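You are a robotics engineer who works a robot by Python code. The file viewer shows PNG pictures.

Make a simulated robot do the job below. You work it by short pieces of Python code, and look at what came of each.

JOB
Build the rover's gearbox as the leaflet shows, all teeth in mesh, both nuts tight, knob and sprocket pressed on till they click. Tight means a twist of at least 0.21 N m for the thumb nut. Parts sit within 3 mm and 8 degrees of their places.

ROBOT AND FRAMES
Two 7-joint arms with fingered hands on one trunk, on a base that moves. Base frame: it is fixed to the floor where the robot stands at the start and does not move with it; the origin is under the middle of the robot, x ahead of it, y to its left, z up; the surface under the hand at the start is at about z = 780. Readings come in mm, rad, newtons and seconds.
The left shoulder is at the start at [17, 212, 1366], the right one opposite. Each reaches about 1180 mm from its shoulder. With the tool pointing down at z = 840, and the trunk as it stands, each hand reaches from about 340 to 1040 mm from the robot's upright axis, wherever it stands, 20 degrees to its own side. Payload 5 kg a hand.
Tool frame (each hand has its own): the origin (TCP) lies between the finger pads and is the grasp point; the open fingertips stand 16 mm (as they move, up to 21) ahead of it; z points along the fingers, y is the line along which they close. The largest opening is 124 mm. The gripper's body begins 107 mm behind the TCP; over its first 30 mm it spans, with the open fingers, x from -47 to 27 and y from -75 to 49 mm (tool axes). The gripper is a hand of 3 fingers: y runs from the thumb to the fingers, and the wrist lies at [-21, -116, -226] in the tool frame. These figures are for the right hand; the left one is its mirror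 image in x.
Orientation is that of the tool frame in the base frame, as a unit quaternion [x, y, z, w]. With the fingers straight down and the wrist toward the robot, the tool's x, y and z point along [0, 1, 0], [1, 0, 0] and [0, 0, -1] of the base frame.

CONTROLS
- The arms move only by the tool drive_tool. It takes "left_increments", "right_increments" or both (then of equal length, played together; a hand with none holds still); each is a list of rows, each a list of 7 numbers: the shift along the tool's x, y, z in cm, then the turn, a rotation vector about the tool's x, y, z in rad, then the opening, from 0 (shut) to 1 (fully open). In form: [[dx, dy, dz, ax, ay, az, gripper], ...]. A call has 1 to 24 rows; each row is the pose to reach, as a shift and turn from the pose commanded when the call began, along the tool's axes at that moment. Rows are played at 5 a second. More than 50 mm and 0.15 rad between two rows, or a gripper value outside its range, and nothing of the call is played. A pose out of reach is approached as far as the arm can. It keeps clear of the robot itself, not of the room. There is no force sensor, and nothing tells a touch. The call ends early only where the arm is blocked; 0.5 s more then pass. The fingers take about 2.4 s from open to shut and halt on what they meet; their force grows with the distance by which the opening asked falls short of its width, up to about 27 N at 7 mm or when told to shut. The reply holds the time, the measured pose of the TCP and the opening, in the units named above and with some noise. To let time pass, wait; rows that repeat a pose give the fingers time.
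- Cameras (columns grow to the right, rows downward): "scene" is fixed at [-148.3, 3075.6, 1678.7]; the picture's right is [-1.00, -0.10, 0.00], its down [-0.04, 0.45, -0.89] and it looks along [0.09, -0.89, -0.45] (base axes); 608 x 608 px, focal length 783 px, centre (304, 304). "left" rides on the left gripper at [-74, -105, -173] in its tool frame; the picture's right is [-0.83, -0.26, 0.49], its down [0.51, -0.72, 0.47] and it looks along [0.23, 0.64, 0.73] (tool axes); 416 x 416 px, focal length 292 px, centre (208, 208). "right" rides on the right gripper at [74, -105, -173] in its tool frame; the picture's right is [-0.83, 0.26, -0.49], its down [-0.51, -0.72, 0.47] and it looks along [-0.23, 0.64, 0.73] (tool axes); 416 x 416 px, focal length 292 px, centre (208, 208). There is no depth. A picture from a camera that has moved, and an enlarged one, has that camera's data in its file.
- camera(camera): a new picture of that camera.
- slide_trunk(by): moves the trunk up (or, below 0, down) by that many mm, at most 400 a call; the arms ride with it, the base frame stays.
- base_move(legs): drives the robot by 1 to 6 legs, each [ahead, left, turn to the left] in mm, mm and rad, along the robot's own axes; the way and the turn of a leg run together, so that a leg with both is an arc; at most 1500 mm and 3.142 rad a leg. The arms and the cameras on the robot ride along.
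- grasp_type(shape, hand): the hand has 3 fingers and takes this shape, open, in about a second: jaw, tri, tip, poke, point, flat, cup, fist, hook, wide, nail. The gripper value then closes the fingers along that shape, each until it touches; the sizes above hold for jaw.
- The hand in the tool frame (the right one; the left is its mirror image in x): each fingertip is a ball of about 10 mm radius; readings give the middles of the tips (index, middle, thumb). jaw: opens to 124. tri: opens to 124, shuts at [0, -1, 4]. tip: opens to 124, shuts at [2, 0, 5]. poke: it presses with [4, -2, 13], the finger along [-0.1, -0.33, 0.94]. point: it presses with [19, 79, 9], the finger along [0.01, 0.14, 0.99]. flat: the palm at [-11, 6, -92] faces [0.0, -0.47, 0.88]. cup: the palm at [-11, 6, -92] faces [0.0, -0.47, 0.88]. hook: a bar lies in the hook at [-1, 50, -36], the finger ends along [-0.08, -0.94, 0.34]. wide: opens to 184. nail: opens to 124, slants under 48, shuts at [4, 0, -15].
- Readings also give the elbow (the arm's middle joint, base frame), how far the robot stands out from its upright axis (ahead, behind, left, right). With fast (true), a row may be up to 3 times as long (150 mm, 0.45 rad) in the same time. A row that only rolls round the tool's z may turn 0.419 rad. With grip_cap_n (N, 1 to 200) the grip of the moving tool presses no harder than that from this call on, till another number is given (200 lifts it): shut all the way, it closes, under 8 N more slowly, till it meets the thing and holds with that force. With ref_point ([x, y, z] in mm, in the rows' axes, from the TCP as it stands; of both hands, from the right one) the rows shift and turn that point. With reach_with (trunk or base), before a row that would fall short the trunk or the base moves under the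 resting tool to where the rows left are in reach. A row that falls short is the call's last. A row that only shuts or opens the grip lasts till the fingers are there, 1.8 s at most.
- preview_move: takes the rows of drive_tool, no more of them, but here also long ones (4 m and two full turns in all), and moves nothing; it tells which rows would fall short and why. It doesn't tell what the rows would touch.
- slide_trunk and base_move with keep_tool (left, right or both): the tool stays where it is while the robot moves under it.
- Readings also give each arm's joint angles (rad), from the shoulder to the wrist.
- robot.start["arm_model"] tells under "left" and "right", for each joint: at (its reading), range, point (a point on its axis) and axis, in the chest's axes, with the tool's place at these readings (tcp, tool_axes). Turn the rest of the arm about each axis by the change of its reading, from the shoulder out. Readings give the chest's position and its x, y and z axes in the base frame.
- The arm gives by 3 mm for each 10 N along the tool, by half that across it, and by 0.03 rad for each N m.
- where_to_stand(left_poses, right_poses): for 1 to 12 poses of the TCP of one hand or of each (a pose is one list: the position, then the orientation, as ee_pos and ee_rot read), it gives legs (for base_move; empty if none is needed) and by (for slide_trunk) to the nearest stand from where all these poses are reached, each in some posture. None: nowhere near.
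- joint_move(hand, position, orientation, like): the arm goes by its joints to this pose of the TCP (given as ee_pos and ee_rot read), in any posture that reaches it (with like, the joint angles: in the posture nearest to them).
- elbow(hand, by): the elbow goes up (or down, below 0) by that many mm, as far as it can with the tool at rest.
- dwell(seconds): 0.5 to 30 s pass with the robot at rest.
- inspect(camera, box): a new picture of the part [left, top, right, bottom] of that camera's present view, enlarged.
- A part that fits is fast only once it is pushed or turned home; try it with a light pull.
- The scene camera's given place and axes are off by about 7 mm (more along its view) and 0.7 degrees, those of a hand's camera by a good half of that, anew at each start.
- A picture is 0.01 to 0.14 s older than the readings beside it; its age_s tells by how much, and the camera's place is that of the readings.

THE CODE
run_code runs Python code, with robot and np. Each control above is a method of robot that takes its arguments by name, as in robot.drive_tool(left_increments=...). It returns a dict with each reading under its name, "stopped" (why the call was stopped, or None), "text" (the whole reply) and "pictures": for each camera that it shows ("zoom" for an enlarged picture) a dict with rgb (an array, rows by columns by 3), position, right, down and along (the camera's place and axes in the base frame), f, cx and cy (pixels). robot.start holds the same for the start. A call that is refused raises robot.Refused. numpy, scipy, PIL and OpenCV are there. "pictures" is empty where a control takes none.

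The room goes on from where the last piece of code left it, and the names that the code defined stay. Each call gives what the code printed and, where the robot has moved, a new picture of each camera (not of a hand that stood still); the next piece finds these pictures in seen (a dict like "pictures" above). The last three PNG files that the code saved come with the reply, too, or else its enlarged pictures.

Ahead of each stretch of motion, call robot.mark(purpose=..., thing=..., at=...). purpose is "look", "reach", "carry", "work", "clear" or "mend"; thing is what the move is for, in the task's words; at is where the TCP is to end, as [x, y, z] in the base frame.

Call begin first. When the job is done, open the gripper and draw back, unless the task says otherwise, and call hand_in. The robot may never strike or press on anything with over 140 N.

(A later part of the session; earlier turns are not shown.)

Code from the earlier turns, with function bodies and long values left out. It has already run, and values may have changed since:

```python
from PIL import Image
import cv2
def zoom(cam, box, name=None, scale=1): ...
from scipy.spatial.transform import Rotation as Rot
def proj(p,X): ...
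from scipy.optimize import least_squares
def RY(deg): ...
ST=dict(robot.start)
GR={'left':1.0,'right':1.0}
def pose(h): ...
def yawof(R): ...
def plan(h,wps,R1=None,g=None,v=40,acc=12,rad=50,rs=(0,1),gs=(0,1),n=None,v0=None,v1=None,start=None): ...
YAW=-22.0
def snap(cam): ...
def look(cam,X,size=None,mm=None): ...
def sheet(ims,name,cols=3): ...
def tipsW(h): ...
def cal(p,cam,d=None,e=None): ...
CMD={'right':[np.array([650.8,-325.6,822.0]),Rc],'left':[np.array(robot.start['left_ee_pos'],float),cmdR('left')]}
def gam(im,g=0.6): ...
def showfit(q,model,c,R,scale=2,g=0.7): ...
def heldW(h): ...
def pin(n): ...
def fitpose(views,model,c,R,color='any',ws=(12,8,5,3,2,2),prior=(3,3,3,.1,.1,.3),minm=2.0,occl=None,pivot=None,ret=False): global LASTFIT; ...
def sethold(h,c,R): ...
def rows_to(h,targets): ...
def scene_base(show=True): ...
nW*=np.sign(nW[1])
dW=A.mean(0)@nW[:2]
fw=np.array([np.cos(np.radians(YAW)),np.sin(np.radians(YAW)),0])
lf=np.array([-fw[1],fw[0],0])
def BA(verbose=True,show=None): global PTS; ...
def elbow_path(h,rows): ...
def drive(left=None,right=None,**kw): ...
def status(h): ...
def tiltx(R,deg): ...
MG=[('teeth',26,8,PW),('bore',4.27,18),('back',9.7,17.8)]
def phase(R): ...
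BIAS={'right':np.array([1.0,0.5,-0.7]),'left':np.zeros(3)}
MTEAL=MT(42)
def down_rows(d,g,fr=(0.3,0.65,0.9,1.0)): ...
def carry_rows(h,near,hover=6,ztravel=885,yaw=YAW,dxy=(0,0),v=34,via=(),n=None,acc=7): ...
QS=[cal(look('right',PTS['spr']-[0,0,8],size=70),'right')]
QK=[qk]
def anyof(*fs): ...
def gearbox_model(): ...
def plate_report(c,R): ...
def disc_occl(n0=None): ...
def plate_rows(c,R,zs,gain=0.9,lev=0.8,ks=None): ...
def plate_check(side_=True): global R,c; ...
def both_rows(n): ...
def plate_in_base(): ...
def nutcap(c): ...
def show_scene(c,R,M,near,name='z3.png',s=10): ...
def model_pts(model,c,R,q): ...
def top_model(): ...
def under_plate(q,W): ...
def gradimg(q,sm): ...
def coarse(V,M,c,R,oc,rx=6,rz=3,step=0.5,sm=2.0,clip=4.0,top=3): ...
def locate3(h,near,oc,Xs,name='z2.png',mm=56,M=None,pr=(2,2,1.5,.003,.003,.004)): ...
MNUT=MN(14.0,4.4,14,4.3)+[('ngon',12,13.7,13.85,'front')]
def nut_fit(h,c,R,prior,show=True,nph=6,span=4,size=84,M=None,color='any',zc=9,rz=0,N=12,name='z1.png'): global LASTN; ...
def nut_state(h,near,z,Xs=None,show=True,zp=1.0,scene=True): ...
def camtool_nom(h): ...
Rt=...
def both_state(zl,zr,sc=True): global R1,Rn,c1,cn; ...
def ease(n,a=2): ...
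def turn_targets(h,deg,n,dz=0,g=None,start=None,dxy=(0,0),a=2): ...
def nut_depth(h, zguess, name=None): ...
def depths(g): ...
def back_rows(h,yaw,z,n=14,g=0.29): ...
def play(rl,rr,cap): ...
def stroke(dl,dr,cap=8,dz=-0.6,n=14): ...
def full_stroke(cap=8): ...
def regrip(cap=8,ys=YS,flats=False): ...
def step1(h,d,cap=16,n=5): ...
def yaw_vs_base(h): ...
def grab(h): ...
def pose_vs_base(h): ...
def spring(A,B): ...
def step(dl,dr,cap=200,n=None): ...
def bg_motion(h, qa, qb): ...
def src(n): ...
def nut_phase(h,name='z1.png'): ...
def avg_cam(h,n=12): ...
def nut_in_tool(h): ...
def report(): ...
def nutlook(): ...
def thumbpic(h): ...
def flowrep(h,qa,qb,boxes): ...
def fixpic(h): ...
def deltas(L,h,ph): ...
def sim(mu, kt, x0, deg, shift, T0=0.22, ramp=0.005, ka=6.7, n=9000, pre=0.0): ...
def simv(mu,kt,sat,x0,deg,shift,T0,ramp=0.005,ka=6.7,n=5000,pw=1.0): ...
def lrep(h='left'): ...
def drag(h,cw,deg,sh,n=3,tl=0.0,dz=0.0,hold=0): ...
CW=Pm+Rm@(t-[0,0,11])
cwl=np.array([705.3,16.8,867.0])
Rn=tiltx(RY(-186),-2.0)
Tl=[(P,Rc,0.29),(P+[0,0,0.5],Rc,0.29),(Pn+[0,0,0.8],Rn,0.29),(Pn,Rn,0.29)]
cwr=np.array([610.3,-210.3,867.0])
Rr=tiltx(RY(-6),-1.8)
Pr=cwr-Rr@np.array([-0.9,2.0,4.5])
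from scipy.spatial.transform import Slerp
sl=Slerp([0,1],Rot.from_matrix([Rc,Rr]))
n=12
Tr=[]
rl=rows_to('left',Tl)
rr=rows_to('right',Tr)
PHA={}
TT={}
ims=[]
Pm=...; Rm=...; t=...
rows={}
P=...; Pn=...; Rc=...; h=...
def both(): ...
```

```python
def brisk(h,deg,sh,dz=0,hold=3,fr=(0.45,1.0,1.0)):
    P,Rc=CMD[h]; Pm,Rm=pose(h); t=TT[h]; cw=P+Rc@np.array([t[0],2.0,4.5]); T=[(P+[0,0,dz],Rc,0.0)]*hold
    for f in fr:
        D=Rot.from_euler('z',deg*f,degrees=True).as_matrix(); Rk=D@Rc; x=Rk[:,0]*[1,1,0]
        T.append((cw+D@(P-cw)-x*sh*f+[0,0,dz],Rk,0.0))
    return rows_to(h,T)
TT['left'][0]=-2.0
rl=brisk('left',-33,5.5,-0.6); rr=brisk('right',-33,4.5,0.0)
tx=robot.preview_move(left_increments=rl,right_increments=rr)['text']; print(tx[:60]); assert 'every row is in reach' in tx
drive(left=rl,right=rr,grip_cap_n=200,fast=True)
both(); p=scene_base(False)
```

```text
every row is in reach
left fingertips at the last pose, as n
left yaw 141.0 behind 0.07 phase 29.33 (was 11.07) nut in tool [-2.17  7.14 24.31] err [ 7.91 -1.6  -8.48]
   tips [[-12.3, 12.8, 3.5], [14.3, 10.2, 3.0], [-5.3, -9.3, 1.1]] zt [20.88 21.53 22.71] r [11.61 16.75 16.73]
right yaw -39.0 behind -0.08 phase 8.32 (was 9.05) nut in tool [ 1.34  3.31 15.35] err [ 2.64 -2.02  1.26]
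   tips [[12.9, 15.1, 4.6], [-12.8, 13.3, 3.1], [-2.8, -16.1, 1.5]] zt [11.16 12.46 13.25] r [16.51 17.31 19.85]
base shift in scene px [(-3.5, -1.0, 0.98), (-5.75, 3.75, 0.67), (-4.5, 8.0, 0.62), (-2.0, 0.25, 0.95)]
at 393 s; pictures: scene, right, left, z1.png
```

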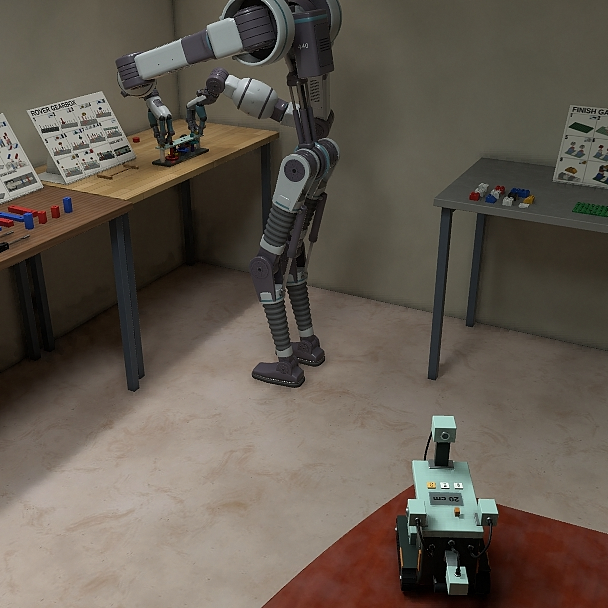

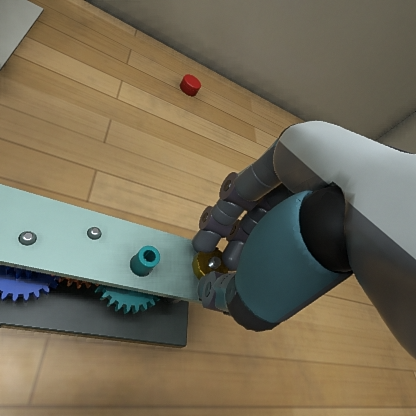

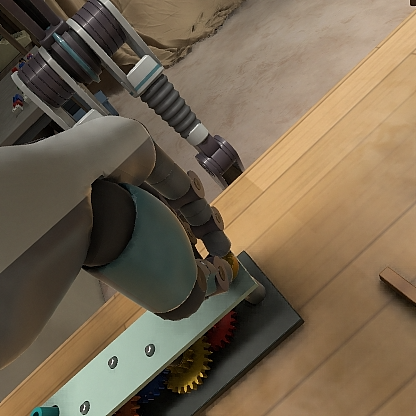

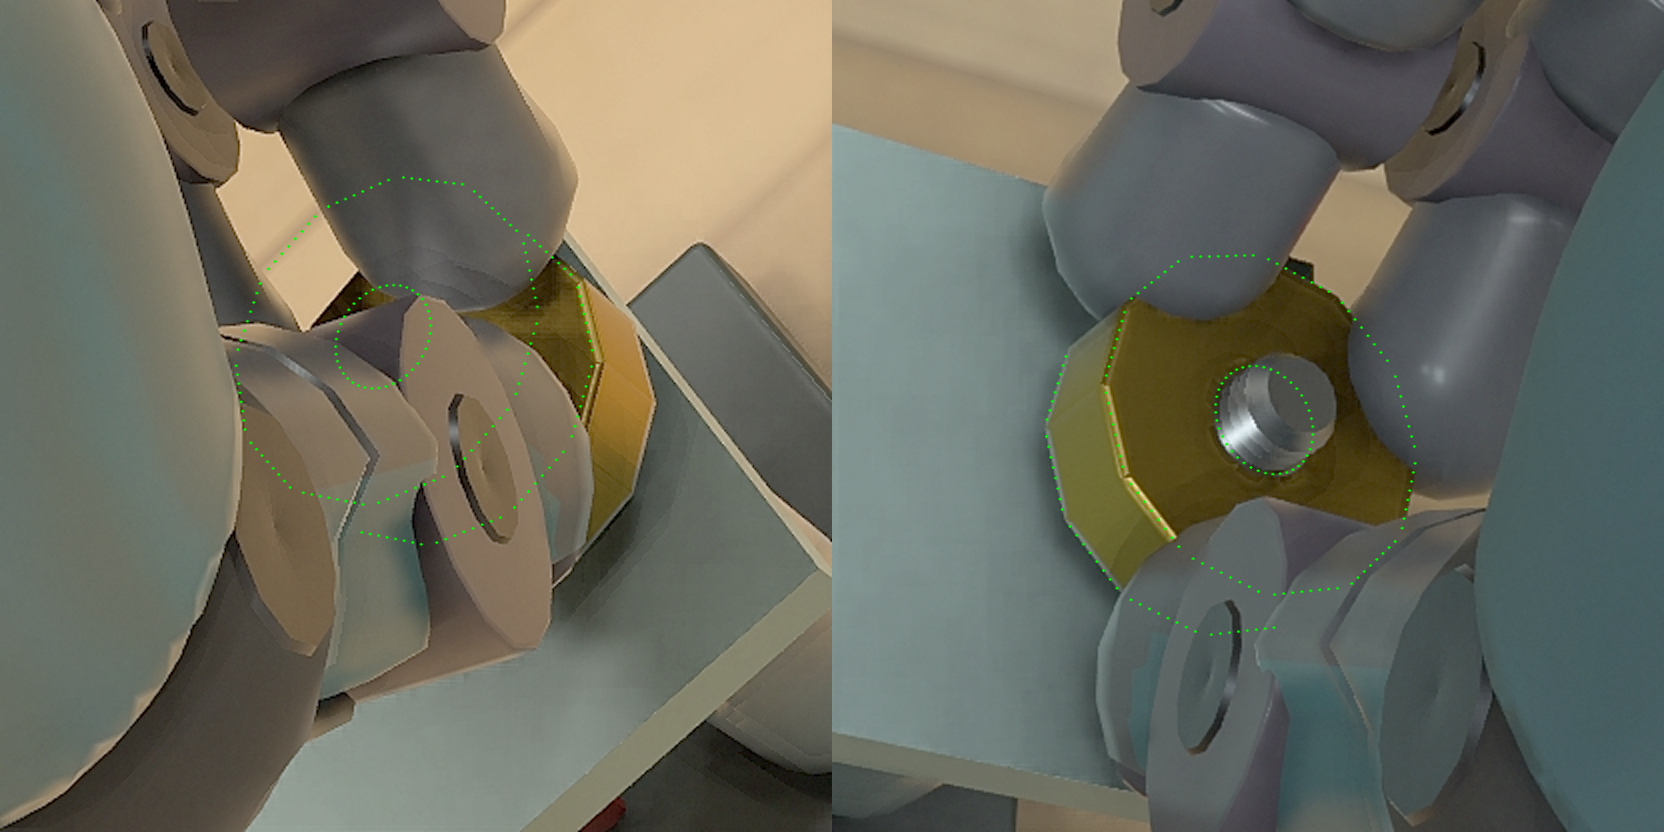

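```python
robot.mark(purpose='clear',thing='both thumb nuts',at=[float(x) for x in pose('left')[0]])
Pl,Rl=CMD['left']; Pa=pose('left')[0]; Pn=np.r_[Pa[:2],Pa[2]+1.5]
rl=rows_to('left',[(Pn,Rl,0.3)]*3)
Pr,Rr=CMD['right']; Pn=Pr+Rr[:,0]*3.0
rr=rows_to('right',[(Pn,Rr,0.3)]*3)
play(rl,rr,200)
both(); p=scene_base(False)
```

```text
left yaw 141.0 behind 0.18 phase 0.92 (was 11.07) nut in tool [-5.58  1.19 25.11] err [-0.35 -2.01 -0.56]
   tips [[-11.9, 28.4, 4.7], [11.3, 28.1, 5.4], [0.6, -30.1, 4.6]] zt [21.29 20.54 19.48] r [27.93 31.76 31.9 ]
right yaw -39.0 behind -0.17 phase 8.75 (was 9.05) nut in tool [ 1.18  1.32 14.95] err [-0.35 -1.34 -0.04]
   tips [[12.8, 27.6, 5.1], [-13.9, 27.4, 4.6], [0.3, -30.2, 4.1]] zt [10.62 11.22  9.85] r [28.73 30.12 31.54]
base shift in scene px [(-3.5, -1.0, 0.98), (-5.0, 3.5, 0.66), (-4.5, 8.0, 0.61), (-2.0, 0.25, 0.95)]
at 395 s; pictures: scene, right, left, z1.png
```

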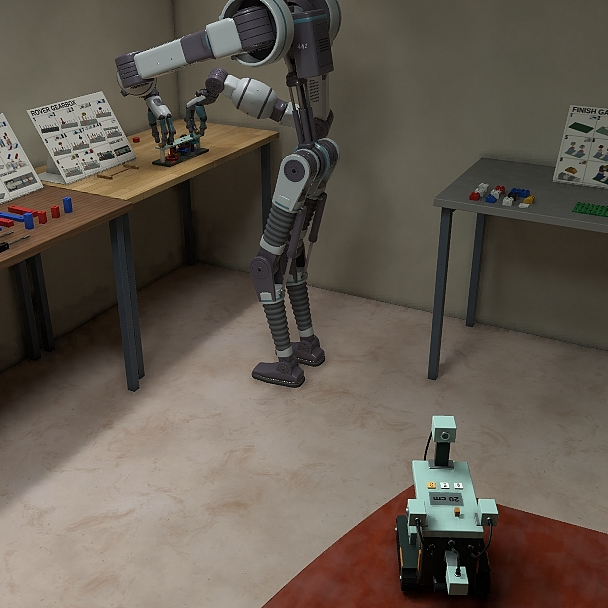

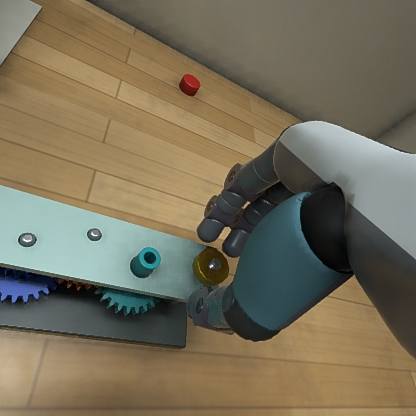

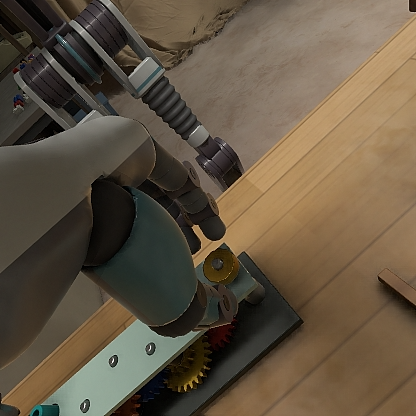

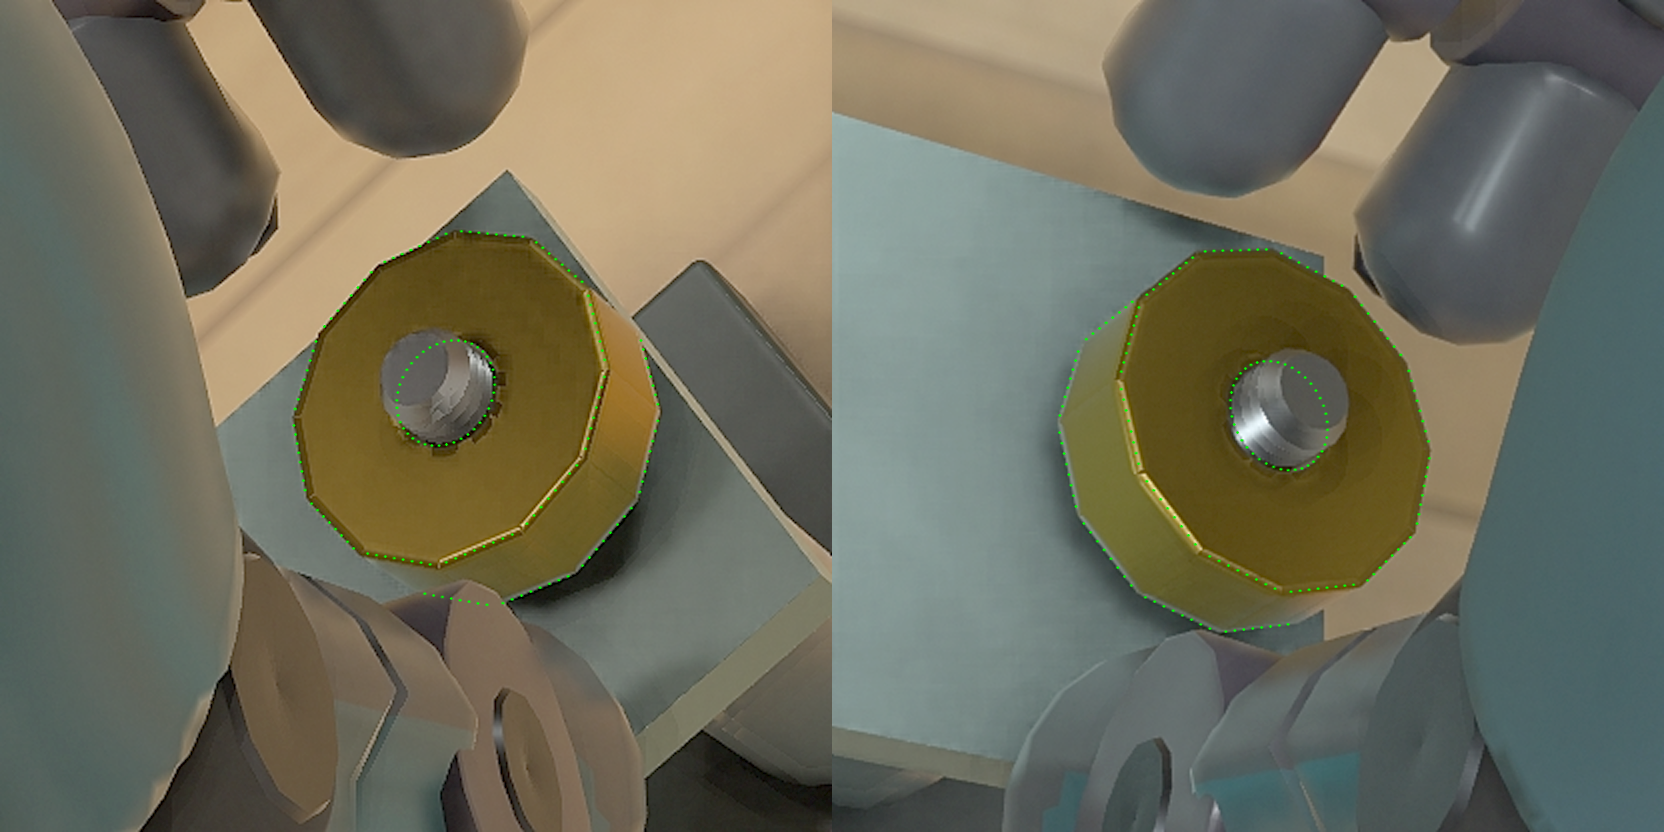

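```python
snap('right'); qk2=cal(look('right',PTS['knob']),'right')
ims=[cv2.resize(gam(qk2['rgb'],0.6),None,fx=1.5,fy=1.5,interpolation=cv2.INTER_CUBIC)]
for q in (QK[0],QS[0]): ims.append(cv2.resize(gam(q['rgb'],0.5),None,fx=1.5,fy=1.5,interpolation=cv2.INTER_CUBIC)); print(q['position'],q['f'])
sheet(ims,'z1.png',3)
print(qk2['position'],qk2['f'],PTS['knob'],PTS['spr'])
import glob,os; print(sorted(glob.glob('*.png')))
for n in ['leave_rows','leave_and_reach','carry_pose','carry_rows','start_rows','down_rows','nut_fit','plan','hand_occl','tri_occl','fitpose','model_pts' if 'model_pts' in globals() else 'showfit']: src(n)
```

```text
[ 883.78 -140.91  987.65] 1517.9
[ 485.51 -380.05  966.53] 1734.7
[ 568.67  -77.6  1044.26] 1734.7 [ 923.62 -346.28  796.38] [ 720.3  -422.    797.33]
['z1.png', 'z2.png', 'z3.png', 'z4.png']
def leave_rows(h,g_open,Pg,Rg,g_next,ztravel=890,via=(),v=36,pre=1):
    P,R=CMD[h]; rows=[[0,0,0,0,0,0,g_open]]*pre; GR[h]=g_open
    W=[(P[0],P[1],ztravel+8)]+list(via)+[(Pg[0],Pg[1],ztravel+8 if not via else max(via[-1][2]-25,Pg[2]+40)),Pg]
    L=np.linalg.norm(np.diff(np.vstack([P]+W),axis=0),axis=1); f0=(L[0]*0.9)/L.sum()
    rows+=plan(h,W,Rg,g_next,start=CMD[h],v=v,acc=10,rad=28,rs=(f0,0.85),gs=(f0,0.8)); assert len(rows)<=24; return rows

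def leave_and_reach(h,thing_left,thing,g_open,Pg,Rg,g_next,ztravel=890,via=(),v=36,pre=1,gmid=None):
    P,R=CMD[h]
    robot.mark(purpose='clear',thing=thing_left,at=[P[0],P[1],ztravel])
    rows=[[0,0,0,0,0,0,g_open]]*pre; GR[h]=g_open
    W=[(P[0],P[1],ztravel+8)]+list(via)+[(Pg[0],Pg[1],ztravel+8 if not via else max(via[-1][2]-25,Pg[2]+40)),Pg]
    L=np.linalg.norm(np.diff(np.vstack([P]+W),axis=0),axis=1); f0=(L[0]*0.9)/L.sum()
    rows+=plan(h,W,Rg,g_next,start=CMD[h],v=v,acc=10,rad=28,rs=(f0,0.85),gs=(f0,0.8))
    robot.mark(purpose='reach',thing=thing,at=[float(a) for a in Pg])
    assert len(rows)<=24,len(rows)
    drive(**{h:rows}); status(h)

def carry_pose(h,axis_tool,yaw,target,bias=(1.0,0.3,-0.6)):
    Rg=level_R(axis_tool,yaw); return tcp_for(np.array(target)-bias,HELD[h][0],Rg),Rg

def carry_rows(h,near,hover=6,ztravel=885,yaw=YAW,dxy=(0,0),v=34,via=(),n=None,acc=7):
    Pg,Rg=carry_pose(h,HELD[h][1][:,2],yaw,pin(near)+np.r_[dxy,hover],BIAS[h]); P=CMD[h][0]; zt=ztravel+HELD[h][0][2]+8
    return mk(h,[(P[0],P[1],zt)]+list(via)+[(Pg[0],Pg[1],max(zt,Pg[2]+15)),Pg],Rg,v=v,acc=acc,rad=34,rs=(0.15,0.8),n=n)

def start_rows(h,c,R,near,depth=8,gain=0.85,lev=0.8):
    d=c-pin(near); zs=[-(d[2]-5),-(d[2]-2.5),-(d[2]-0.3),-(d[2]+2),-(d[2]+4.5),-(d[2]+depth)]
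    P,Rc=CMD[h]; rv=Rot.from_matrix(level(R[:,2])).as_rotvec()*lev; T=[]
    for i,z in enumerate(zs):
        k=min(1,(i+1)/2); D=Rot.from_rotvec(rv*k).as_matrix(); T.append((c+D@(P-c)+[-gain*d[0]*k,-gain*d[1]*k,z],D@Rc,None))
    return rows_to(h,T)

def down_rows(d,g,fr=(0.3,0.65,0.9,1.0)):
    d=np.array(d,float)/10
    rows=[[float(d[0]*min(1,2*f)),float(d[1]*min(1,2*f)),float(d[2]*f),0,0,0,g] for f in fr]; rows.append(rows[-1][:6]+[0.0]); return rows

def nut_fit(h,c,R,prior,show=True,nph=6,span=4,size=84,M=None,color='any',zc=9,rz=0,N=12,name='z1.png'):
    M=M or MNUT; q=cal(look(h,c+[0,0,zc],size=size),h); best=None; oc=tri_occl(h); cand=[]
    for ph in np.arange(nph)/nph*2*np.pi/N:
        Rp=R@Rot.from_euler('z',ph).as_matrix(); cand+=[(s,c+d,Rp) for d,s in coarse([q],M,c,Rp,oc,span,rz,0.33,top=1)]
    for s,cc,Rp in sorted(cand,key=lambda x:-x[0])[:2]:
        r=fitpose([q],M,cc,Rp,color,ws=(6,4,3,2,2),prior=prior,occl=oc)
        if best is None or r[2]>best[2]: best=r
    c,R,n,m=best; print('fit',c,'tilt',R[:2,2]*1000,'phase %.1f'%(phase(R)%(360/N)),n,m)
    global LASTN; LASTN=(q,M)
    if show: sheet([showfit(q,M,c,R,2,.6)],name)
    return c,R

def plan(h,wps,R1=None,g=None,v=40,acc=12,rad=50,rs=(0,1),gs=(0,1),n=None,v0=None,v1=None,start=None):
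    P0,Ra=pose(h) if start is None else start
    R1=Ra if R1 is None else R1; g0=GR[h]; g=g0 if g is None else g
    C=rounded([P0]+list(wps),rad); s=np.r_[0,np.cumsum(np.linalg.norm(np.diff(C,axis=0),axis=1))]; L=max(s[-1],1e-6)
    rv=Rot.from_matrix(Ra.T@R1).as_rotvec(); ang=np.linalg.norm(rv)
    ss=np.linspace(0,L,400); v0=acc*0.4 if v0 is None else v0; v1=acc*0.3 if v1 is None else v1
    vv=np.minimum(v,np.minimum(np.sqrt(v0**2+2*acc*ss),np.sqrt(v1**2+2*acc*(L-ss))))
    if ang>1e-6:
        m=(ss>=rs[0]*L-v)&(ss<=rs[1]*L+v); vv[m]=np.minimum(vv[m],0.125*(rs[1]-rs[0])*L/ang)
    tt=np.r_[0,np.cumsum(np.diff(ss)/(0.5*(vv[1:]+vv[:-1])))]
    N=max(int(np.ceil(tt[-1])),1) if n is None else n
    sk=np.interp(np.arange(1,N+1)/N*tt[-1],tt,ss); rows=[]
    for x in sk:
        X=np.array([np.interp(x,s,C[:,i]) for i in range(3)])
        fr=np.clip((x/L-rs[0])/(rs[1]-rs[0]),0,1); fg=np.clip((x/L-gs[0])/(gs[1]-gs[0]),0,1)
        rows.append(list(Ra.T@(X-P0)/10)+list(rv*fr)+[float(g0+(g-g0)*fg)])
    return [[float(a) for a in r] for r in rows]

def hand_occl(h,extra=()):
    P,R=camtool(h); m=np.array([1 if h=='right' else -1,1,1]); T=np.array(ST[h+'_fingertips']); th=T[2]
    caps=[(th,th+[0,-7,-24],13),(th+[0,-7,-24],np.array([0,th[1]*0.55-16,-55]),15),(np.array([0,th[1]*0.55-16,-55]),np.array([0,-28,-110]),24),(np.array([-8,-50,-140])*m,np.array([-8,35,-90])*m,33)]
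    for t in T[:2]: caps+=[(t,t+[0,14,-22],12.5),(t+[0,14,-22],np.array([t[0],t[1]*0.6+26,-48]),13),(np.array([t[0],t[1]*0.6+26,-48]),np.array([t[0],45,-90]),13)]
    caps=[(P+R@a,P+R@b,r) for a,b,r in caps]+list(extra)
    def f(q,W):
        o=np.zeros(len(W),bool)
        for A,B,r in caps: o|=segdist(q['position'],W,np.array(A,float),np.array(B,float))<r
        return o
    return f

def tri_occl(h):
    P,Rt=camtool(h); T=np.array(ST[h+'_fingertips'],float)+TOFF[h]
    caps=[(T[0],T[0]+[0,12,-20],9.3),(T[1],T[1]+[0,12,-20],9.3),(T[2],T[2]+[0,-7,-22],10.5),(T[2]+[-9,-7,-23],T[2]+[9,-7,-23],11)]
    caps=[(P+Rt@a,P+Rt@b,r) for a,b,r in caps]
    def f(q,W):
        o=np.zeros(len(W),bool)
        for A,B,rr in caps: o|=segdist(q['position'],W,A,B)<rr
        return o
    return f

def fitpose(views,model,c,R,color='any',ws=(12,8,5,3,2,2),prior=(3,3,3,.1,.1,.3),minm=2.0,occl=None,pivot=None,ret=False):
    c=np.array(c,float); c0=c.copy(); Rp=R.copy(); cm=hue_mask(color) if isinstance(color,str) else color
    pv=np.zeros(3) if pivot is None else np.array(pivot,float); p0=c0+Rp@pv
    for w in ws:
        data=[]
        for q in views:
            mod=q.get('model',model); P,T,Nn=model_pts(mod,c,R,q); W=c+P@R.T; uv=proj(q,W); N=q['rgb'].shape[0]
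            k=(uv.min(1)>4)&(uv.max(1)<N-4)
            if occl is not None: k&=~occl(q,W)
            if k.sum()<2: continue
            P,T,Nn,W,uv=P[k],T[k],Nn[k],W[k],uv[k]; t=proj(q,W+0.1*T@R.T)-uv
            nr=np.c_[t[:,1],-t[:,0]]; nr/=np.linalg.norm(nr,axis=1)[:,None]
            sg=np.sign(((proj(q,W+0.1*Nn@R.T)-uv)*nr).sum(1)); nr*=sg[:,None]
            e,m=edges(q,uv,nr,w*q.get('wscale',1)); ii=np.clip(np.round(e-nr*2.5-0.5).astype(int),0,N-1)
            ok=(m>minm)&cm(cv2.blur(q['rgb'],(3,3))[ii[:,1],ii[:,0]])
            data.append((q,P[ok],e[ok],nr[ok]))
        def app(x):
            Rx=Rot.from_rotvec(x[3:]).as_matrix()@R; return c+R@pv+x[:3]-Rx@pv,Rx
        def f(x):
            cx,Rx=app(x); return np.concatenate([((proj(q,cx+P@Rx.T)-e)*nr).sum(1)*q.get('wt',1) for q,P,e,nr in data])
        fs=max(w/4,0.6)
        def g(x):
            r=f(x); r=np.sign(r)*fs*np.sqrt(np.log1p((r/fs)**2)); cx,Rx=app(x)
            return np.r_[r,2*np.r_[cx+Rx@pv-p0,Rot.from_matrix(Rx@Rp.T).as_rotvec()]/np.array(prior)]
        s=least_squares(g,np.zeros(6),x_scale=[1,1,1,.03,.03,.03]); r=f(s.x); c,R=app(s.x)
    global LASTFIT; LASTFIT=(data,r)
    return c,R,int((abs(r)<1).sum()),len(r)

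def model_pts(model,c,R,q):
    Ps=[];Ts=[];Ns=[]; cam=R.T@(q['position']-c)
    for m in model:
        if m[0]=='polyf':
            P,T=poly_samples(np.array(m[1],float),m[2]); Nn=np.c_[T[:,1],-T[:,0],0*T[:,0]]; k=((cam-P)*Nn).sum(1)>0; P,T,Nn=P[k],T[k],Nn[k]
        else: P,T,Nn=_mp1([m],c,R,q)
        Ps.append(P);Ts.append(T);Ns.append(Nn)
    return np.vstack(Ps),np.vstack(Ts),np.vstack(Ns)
at 395 s; pictures: z1.png
```

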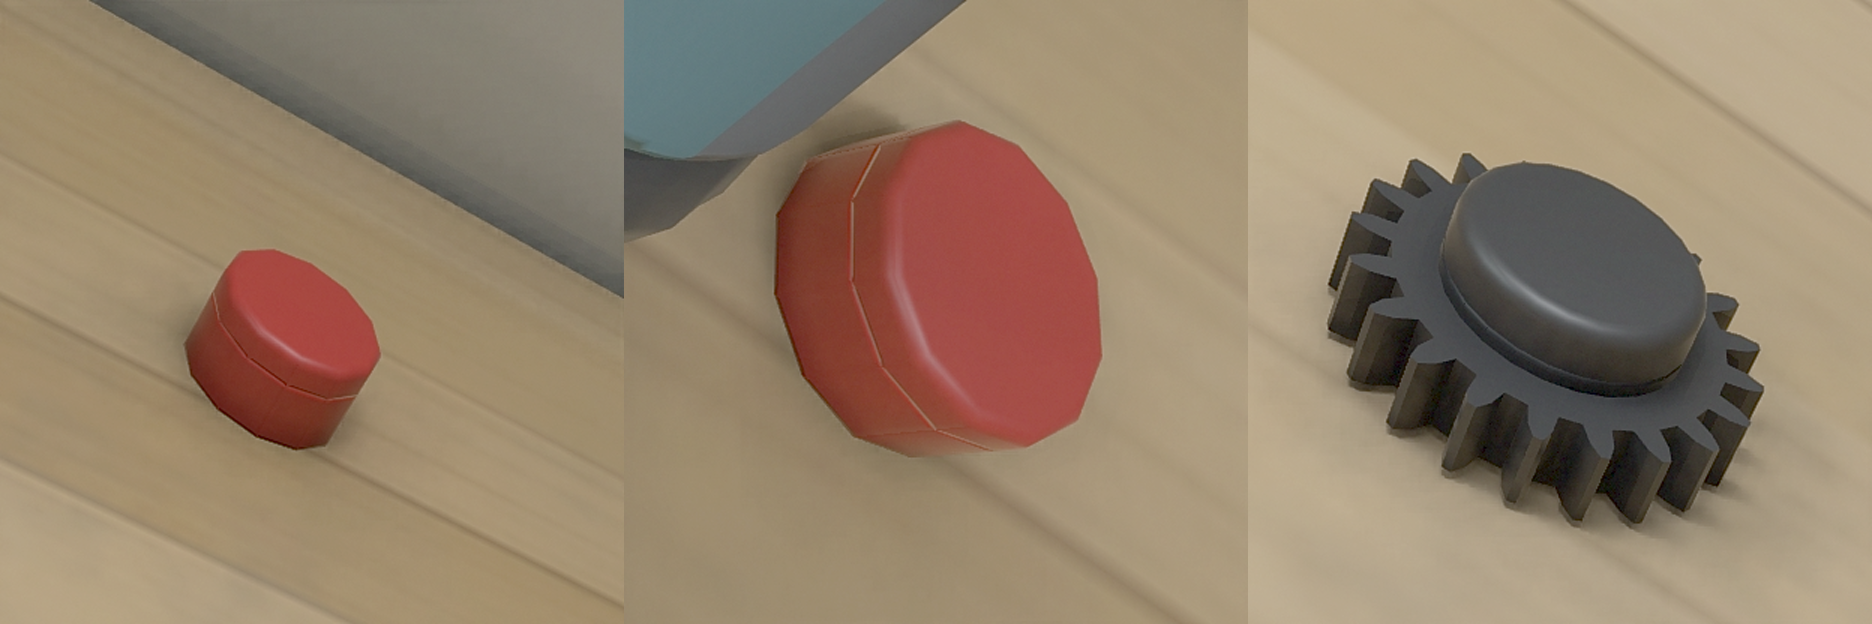

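```python
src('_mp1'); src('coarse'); print(MG,MTEAL)
q=QK[0]
bot=(np.array([(778,214),(775,292),(803,375),(855,437),(912,457)])-[624,0])/1.5
seam=(np.array([(880,146),(852,203),(852,281),(882,365),(936,429)])-[624,0])/1.5
top=(np.array([(960,121),(1017,143),(1070,210),(1098,280),(1101,355),(1078,421),(1030,446)])-[624,0])/1.5
def ng(x,r,z): a=x[2]+np.arange(12)*np.pi/6; return np.c_[x[0]+r*np.cos(a),x[1]+r*np.sin(a),np.full(12,z)]
def res(x):
    o=[]
    for pts,r,z in ((bot,x[3],780.1),(seam,x[3],780+x[4]),(top,x[3]-0.5,780+x[5])):
        uv=proj(q,ng(x,r,z)); d=pts[:,None]-uv[None]; k=np.linalg.norm(d,axis=2).argmin(1); o.append(d[np.arange(len(pts)),k].ravel())
    return np.concatenate(o)
s=min((least_squares(res,[924,-346,ph,15,12,17]) for ph in np.arange(6)/6*np.pi/6),key=lambda s:s.cost); print(s.x,np.degrees(s.x[2])%30,s.cost)
```

```text
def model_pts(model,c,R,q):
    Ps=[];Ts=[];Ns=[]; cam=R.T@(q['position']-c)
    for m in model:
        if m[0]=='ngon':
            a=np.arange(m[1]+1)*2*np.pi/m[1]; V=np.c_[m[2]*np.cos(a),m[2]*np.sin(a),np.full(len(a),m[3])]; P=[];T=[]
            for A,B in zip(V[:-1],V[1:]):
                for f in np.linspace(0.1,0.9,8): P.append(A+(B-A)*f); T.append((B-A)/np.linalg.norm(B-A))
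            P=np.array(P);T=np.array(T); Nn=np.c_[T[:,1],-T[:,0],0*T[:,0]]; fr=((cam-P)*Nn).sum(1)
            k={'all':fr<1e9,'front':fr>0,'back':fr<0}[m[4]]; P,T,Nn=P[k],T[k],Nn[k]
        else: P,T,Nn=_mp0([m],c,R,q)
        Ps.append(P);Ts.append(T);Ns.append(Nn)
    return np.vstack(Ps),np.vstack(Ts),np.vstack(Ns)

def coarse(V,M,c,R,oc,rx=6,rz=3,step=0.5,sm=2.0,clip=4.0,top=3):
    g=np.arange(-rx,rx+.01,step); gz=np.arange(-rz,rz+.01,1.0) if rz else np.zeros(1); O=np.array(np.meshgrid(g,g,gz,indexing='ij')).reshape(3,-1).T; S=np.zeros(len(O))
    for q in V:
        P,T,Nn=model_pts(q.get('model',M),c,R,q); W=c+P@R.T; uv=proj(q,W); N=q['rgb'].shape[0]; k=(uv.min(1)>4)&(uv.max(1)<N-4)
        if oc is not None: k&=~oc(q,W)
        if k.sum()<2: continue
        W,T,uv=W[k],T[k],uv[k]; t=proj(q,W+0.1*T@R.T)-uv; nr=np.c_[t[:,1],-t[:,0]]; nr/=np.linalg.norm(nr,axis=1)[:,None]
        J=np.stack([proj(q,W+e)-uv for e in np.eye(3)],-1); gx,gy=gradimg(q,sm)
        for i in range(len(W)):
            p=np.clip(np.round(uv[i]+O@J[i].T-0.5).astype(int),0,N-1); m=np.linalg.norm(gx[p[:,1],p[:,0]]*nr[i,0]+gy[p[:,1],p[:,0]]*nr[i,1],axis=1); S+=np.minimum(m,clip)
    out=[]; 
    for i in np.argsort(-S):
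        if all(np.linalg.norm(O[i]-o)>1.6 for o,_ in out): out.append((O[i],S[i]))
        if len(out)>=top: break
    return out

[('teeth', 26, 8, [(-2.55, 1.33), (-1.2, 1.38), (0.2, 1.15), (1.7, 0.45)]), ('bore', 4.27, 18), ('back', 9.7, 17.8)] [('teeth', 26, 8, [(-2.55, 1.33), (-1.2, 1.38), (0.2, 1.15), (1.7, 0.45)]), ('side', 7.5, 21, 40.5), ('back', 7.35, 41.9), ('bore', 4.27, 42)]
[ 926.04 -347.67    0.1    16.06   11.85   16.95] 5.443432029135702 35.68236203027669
at 395 s; pictures: none, as the robot has not moved
```

```python
MK=[('ngon',12,16.0,0.1,'front'),('ngon',12,16.0,11.9,'front'),('ngon',12,15.5,16.95,'back')]
Rk=Rot.from_euler('z',5.4,degrees=True).as_matrix()
c,R,n,m=fitpose([qk2],MK,[926,-347.7,780],Rk,'any',ws=(14,8,5,3,2),prior=(8,8,.05,.002,.002,.1)); print(c,n,m)
KN=np.array([(926.0+c[0])/2,(-347.7+c[1])/2,780.])
Rg=tiltx(RY(YAW),-2.5); Pg=KN+[0,0,12]-Rg@np.array([0,1.5,4.3])-BIAS['right']+[0,0,23]
P=CMD['right'][0]
rr=plan('right',[(P[0],P[1],912),(Pg[0]-20,Pg[1]+8,895),(Pg[0],Pg[1],865),Pg],Rg,0.37,start=CMD['right'],v=36,acc=9,rad=30,rs=(0.1,0.8),gs=(0.1,0.7))
P=CMD['left'][0]; PL=pin('post1')+150*lf-30*fw; PL[2]=935; RL=RY(-75)
rl=plan('left',[(P[0],P[1],925),PL],RL,0.3,start=CMD['left'],v=30,acc=8,rad=25,rs=(0.1,1.0),n=22)
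print(len(rr),len(rl),np.abs(np.diff(np.array(rl)[:,3:6],axis=0)).max(), np.array(rl)[-1])
n=max(len(rr),len(rl)); tx=robot.preview_move(left_increments=rl+[rl[-1]]*(n-len(rl)),right_increments=rr+[rr[-1]]*(n-len(rr)))['text']; print(tx)
print([round(e@nW-dW) for _,e in elbow_path('right',rr)])
```

```text
[ 923.55 -345.37  780.  ] 116 135
16 22 0.12968630021915573 [-13.59   7.86  -5.09   0.01   0.04  -2.51   0.3 ]
every row is in reach
left fingertips at the last pose, as now bent (base frame): [[728.0, 136.0, 930.0], [751.0, 142.0, 930.0], [724.0, 195.0, 931.0]]
right fingertips at the last pose, as now bent (base frame): [[953.0, -345.0, 816.0], [943.0, -369.0, 816.0], [894.0, -335.0, 815.0]]
[359, 358, 359, 361, 364, 368, 373, 378, 385, 394, 404, 417, 429, 436, 439, 440]
at 395 s; pictures: scene
```

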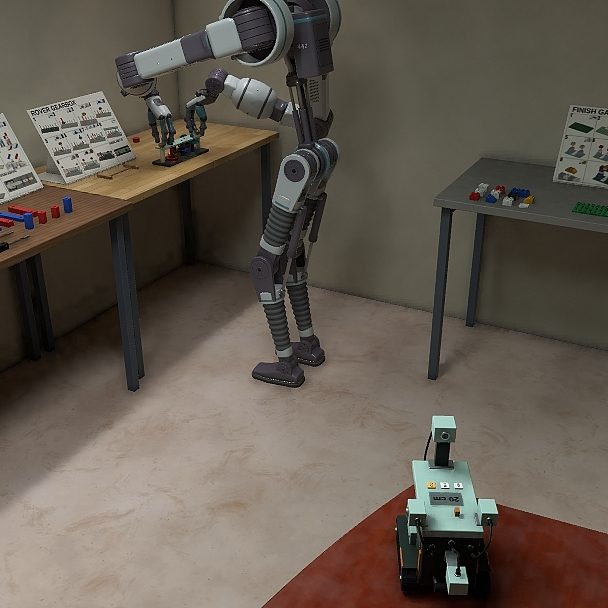

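```python
EP=elbow_path('right',rr); print(ST['right_elbow'],[np.round(e).tolist() for _,e in EP[::3]])
assert min(e[2] for _,e in EP)>985
robot.mark(purpose='reach',thing='red knob',at=[float(a) for a in Pg])
drive(left=rl,right=rr,grip_cap_n=10); status('left'); status('right')
snap('right'); c,R=nut_fit('right',KN,np.eye(3),(5,5,.05,.002,.002,.3),M=MK,span=6,size=100)
P,Rt=camtool_nom('right'); print('in tool',Rt.T@(c-P))
```

```text
[86.7, -144.6, 934.6] [[89.0, -147.0, 935.0], [140.0, -165.0, 947.0], [217.0, -183.0, 973.0], [298.0, -192.0, 1013.0], [373.0, -183.0, 1061.0], [379.0, -174.0, 1059.0]]
Traceback (most recent call last):
  File "code208", line 2, in <module>
    assert min(e[2] for _,e in EP)>985
           ^^^^^^^^^^^^^^^^^^^^^^^^^^^
AssertionError
at 395 s; pictures: none, as the robot has not moved
```

```python
robot.mark(purpose='reach',thing='red knob',at=[float(a) for a in Pg])
drive(left=rl,right=rr,grip_cap_n=10); status('left'); status('right'); print(ST['right_elbow'])
snap('right'); c,R=nut_fit('right',KN,np.eye(3),(5,5,.05,.002,.002,.3),M=MK,span=6,size=100)
P,Rt=camtool_nom('right'); print('in tool',Rt.T@(c-P))
```

```text
left t 400.1 P [733.5 165.4 935.2] err [ 1.84 -0.56  0.2 ] yaw -75.18 z-axis [-4.2  1.5] open 33.7 tips [[-12.1, 28.5, 5.0], [11.3, 28.1, 5.4], [0.6, -30.1, 4.6]] elbow-wall 441
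right t 400.1 P [ 922.2 -345.4  821.3] err [0.49 1.01 0.97] yaw -22.02 z-axis [ 37.2 -15.9] open 43.7 tips [[11.8, 31.2, 5.0], [-12.7, 31.7, 5.5], [0.1, -33.5, 4.4]] elbow-wall 441
[378.3, -173.2, 1060.2]
fit [ 925.12 -345.92  780.  ] tilt [ 0.18 -0.2 ] phase 5.9 98 108
in tool [ 0.86  1.88 39.95]
at 400 s; pictures: scene, right, left, z1.png
```

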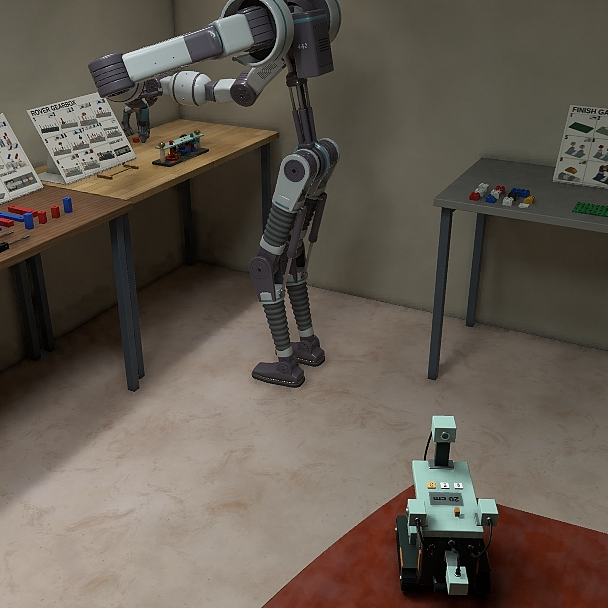

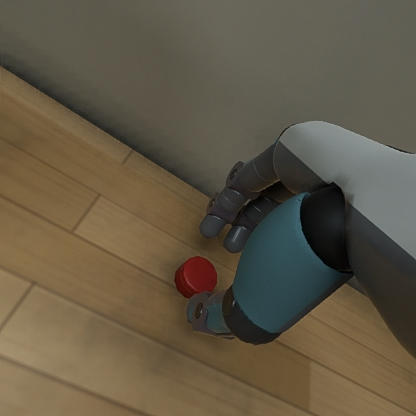

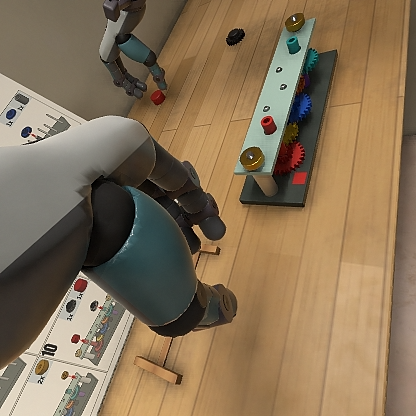

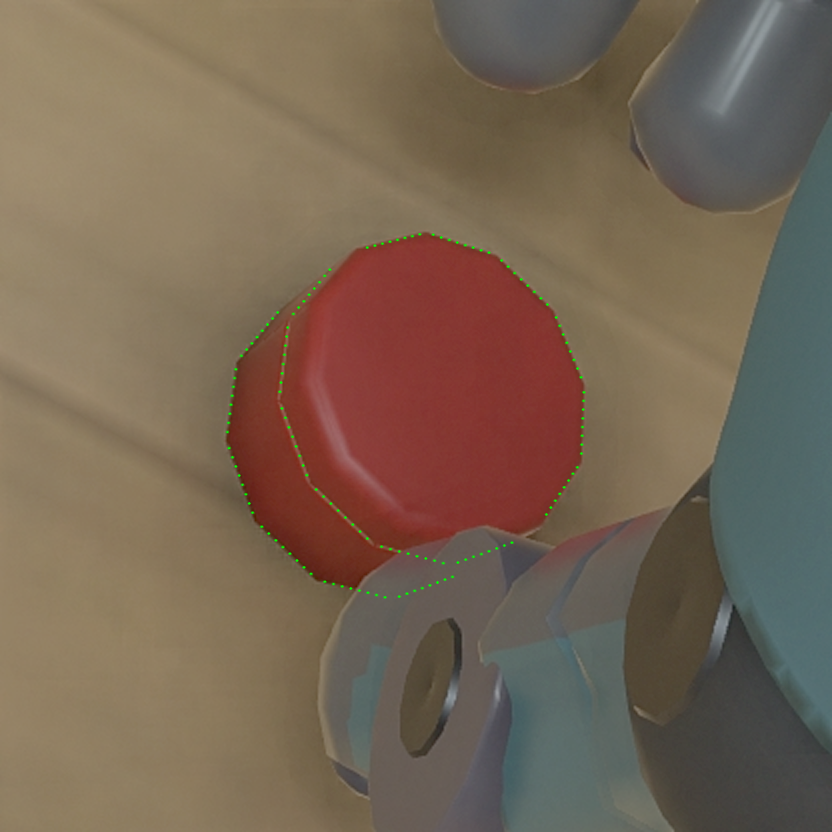

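```python
snap('left'); z=zoom('left',[20,270,130,380]); Image.fromarray(cv2.resize(np.rot90(z['rgb'],-1).copy(),None,fx=2,fy=2,interpolation=cv2.INTER_CUBIC)).save('z2.png')
t=Rt.T@(c-P); d=t-np.array([0.3,2.0,16.4])
robot.mark(purpose='reach',thing='red knob',at=[float(a) for a in CMD['right'][0]+CMD['right'][1]@d])
drive(right=down_rows(d,0.37),grip_cap_n=10); status('right')
snap('right'); c,R=nut_fit('right',c,R,(4,4,.3,.05,.05,.3),M=MK,span=3,size=100); sethold('right',c,R); print('zt',tipsW('right')[:,2]-780)
```

```text
right t 402.4 P [ 922.4 -345.6  796.9] err [-0.36  0.63  0.11] yaw -22.02 z-axis [ 35.  -12.6] open 22.8 tips [[12.3, 18.4, 5.0], [-12.7, 19.5, 5.2], [-0.2, -24.8, 3.0]] elbow-wall 450
fit [ 923.28 -346.12  780.05] tilt [ -0.34 -11.09] phase 5.3 76 81
in tool [-0.17  0.38 16.88] [  -8.94   41.01 -999.12]
zt [12.61 12.41 12.98]
at 402 s; pictures: scene, right, z2.png, z1.png
```

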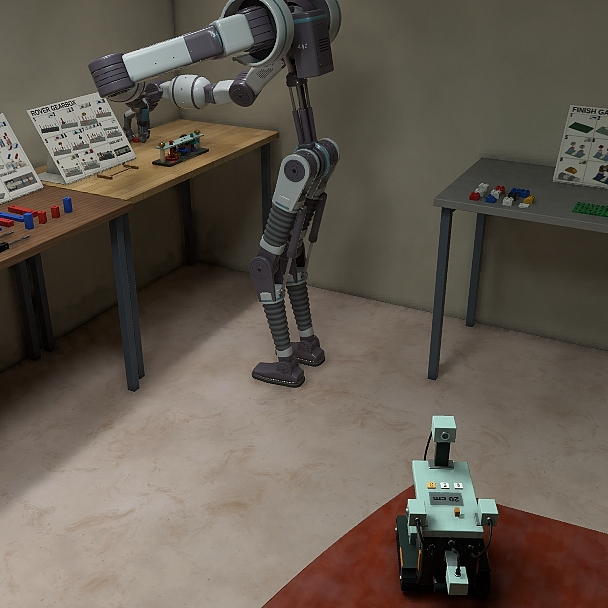

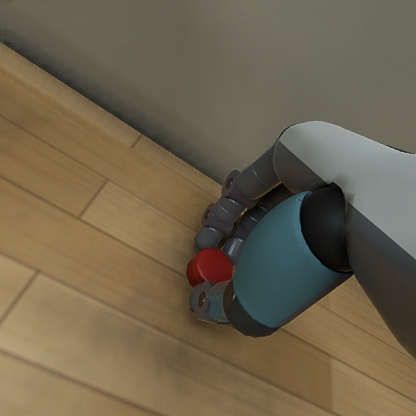

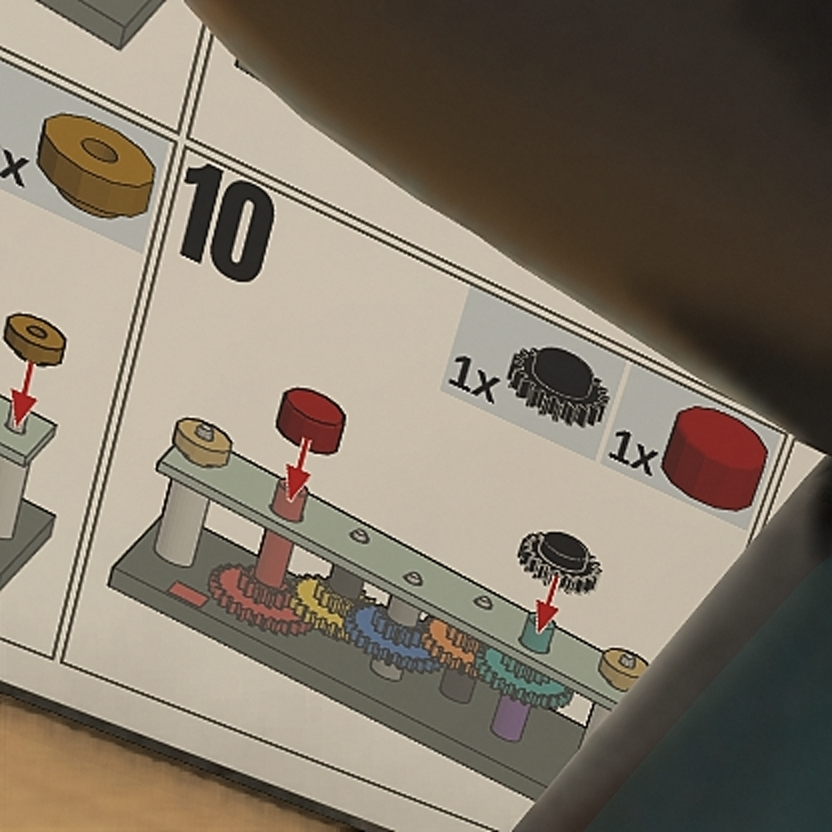

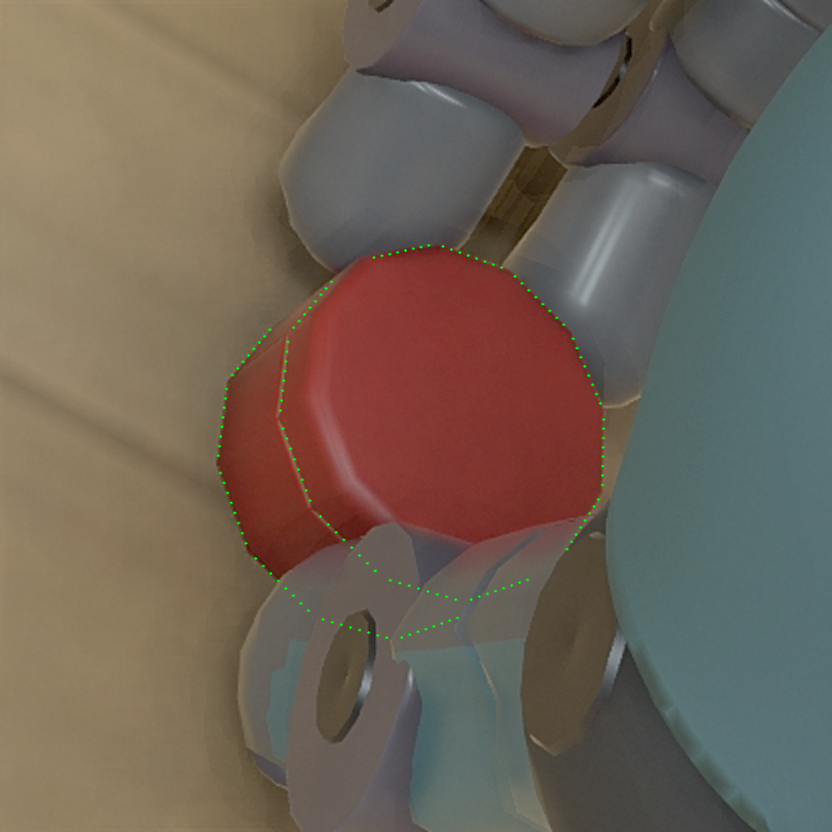

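```python
MSH=[('side',7.5,-15,-1.5),('back',7.35,-0.1),('bore',4.27,0)]
snap('left'); SHL={}; ims=[]
for n in ('a1','a5'):
    X=pin(n)+[0,0,13]; q=cal(look('left',X-[0,0,5]),'left'); d=coarse([q],MSH,X,np.eye(3),None,6,0,0.4,top=1)[0][0]
    c_,R_,a,b=fitpose([q],MSH,X+d,np.eye(3),ws=(4,3,2),prior=(3,3,.05,.002,.002,.01)); SHL[n]=c_; print(n,c_-X,a,b); ims.append(showfit(q,MSH,c_,R_,2,.6))
sheet(ims,'z2.png',2)
h='right'; rows=carry_rows(h,'a1',hover=19.5,ztravel=893,v=36,acc=8); print(len(rows))
rows=[[0,0,0,0,0,0,0.0]]+rows
print(robot.preview_move(right_increments=rows)['text'][:200])
Pe=CMD[h][0]+CMD[h][1]@np.array(rows[-1][:3])*10
robot.mark(purpose='carry',thing='red knob',at=[float(a) for a in Pe])
drive(right=rows,grip_cap_n=12); status(h)
snap(h); c,R=heldW(h); c,R=nut_fit(h,c,R,(3,3,1.5,.05,.05,.3),M=MK,span=3,size=110); sethold(h,c,R)
```

```text
a1 [ 0.19  0.45 -0.  ] 110 111
a5 [-2.3   2.13 -0.  ] 110 111
19
every row is in reach
right fingertips at the last pose, as now bent (base frame): [[698.0, -24.0, 892.0], [689.0, -46.0, 892.0], [652.0, -19.0, 892.0]]
right t 406.8 P [674.4 -28.3 897.2] err [-0.94 -0.24  0.8 ] yaw -22.10 z-axis [ 34.5 -22.6] open 23.3 tips [[13.0, 19.0, 5.7], [-13.1, 19.0, 5.4], [-0.1, -24.1, 2.6]] elbow-wall 432
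fit [674.81 -27.55 880.52] tilt [ 3.78 -5.54] phase 4.3 70 88
in tool [ 0.98 -0.58 16.66] [ -11.66   46.05 -998.87]
at 407 s; pictures: scene, right, z2.png, z1.png
```

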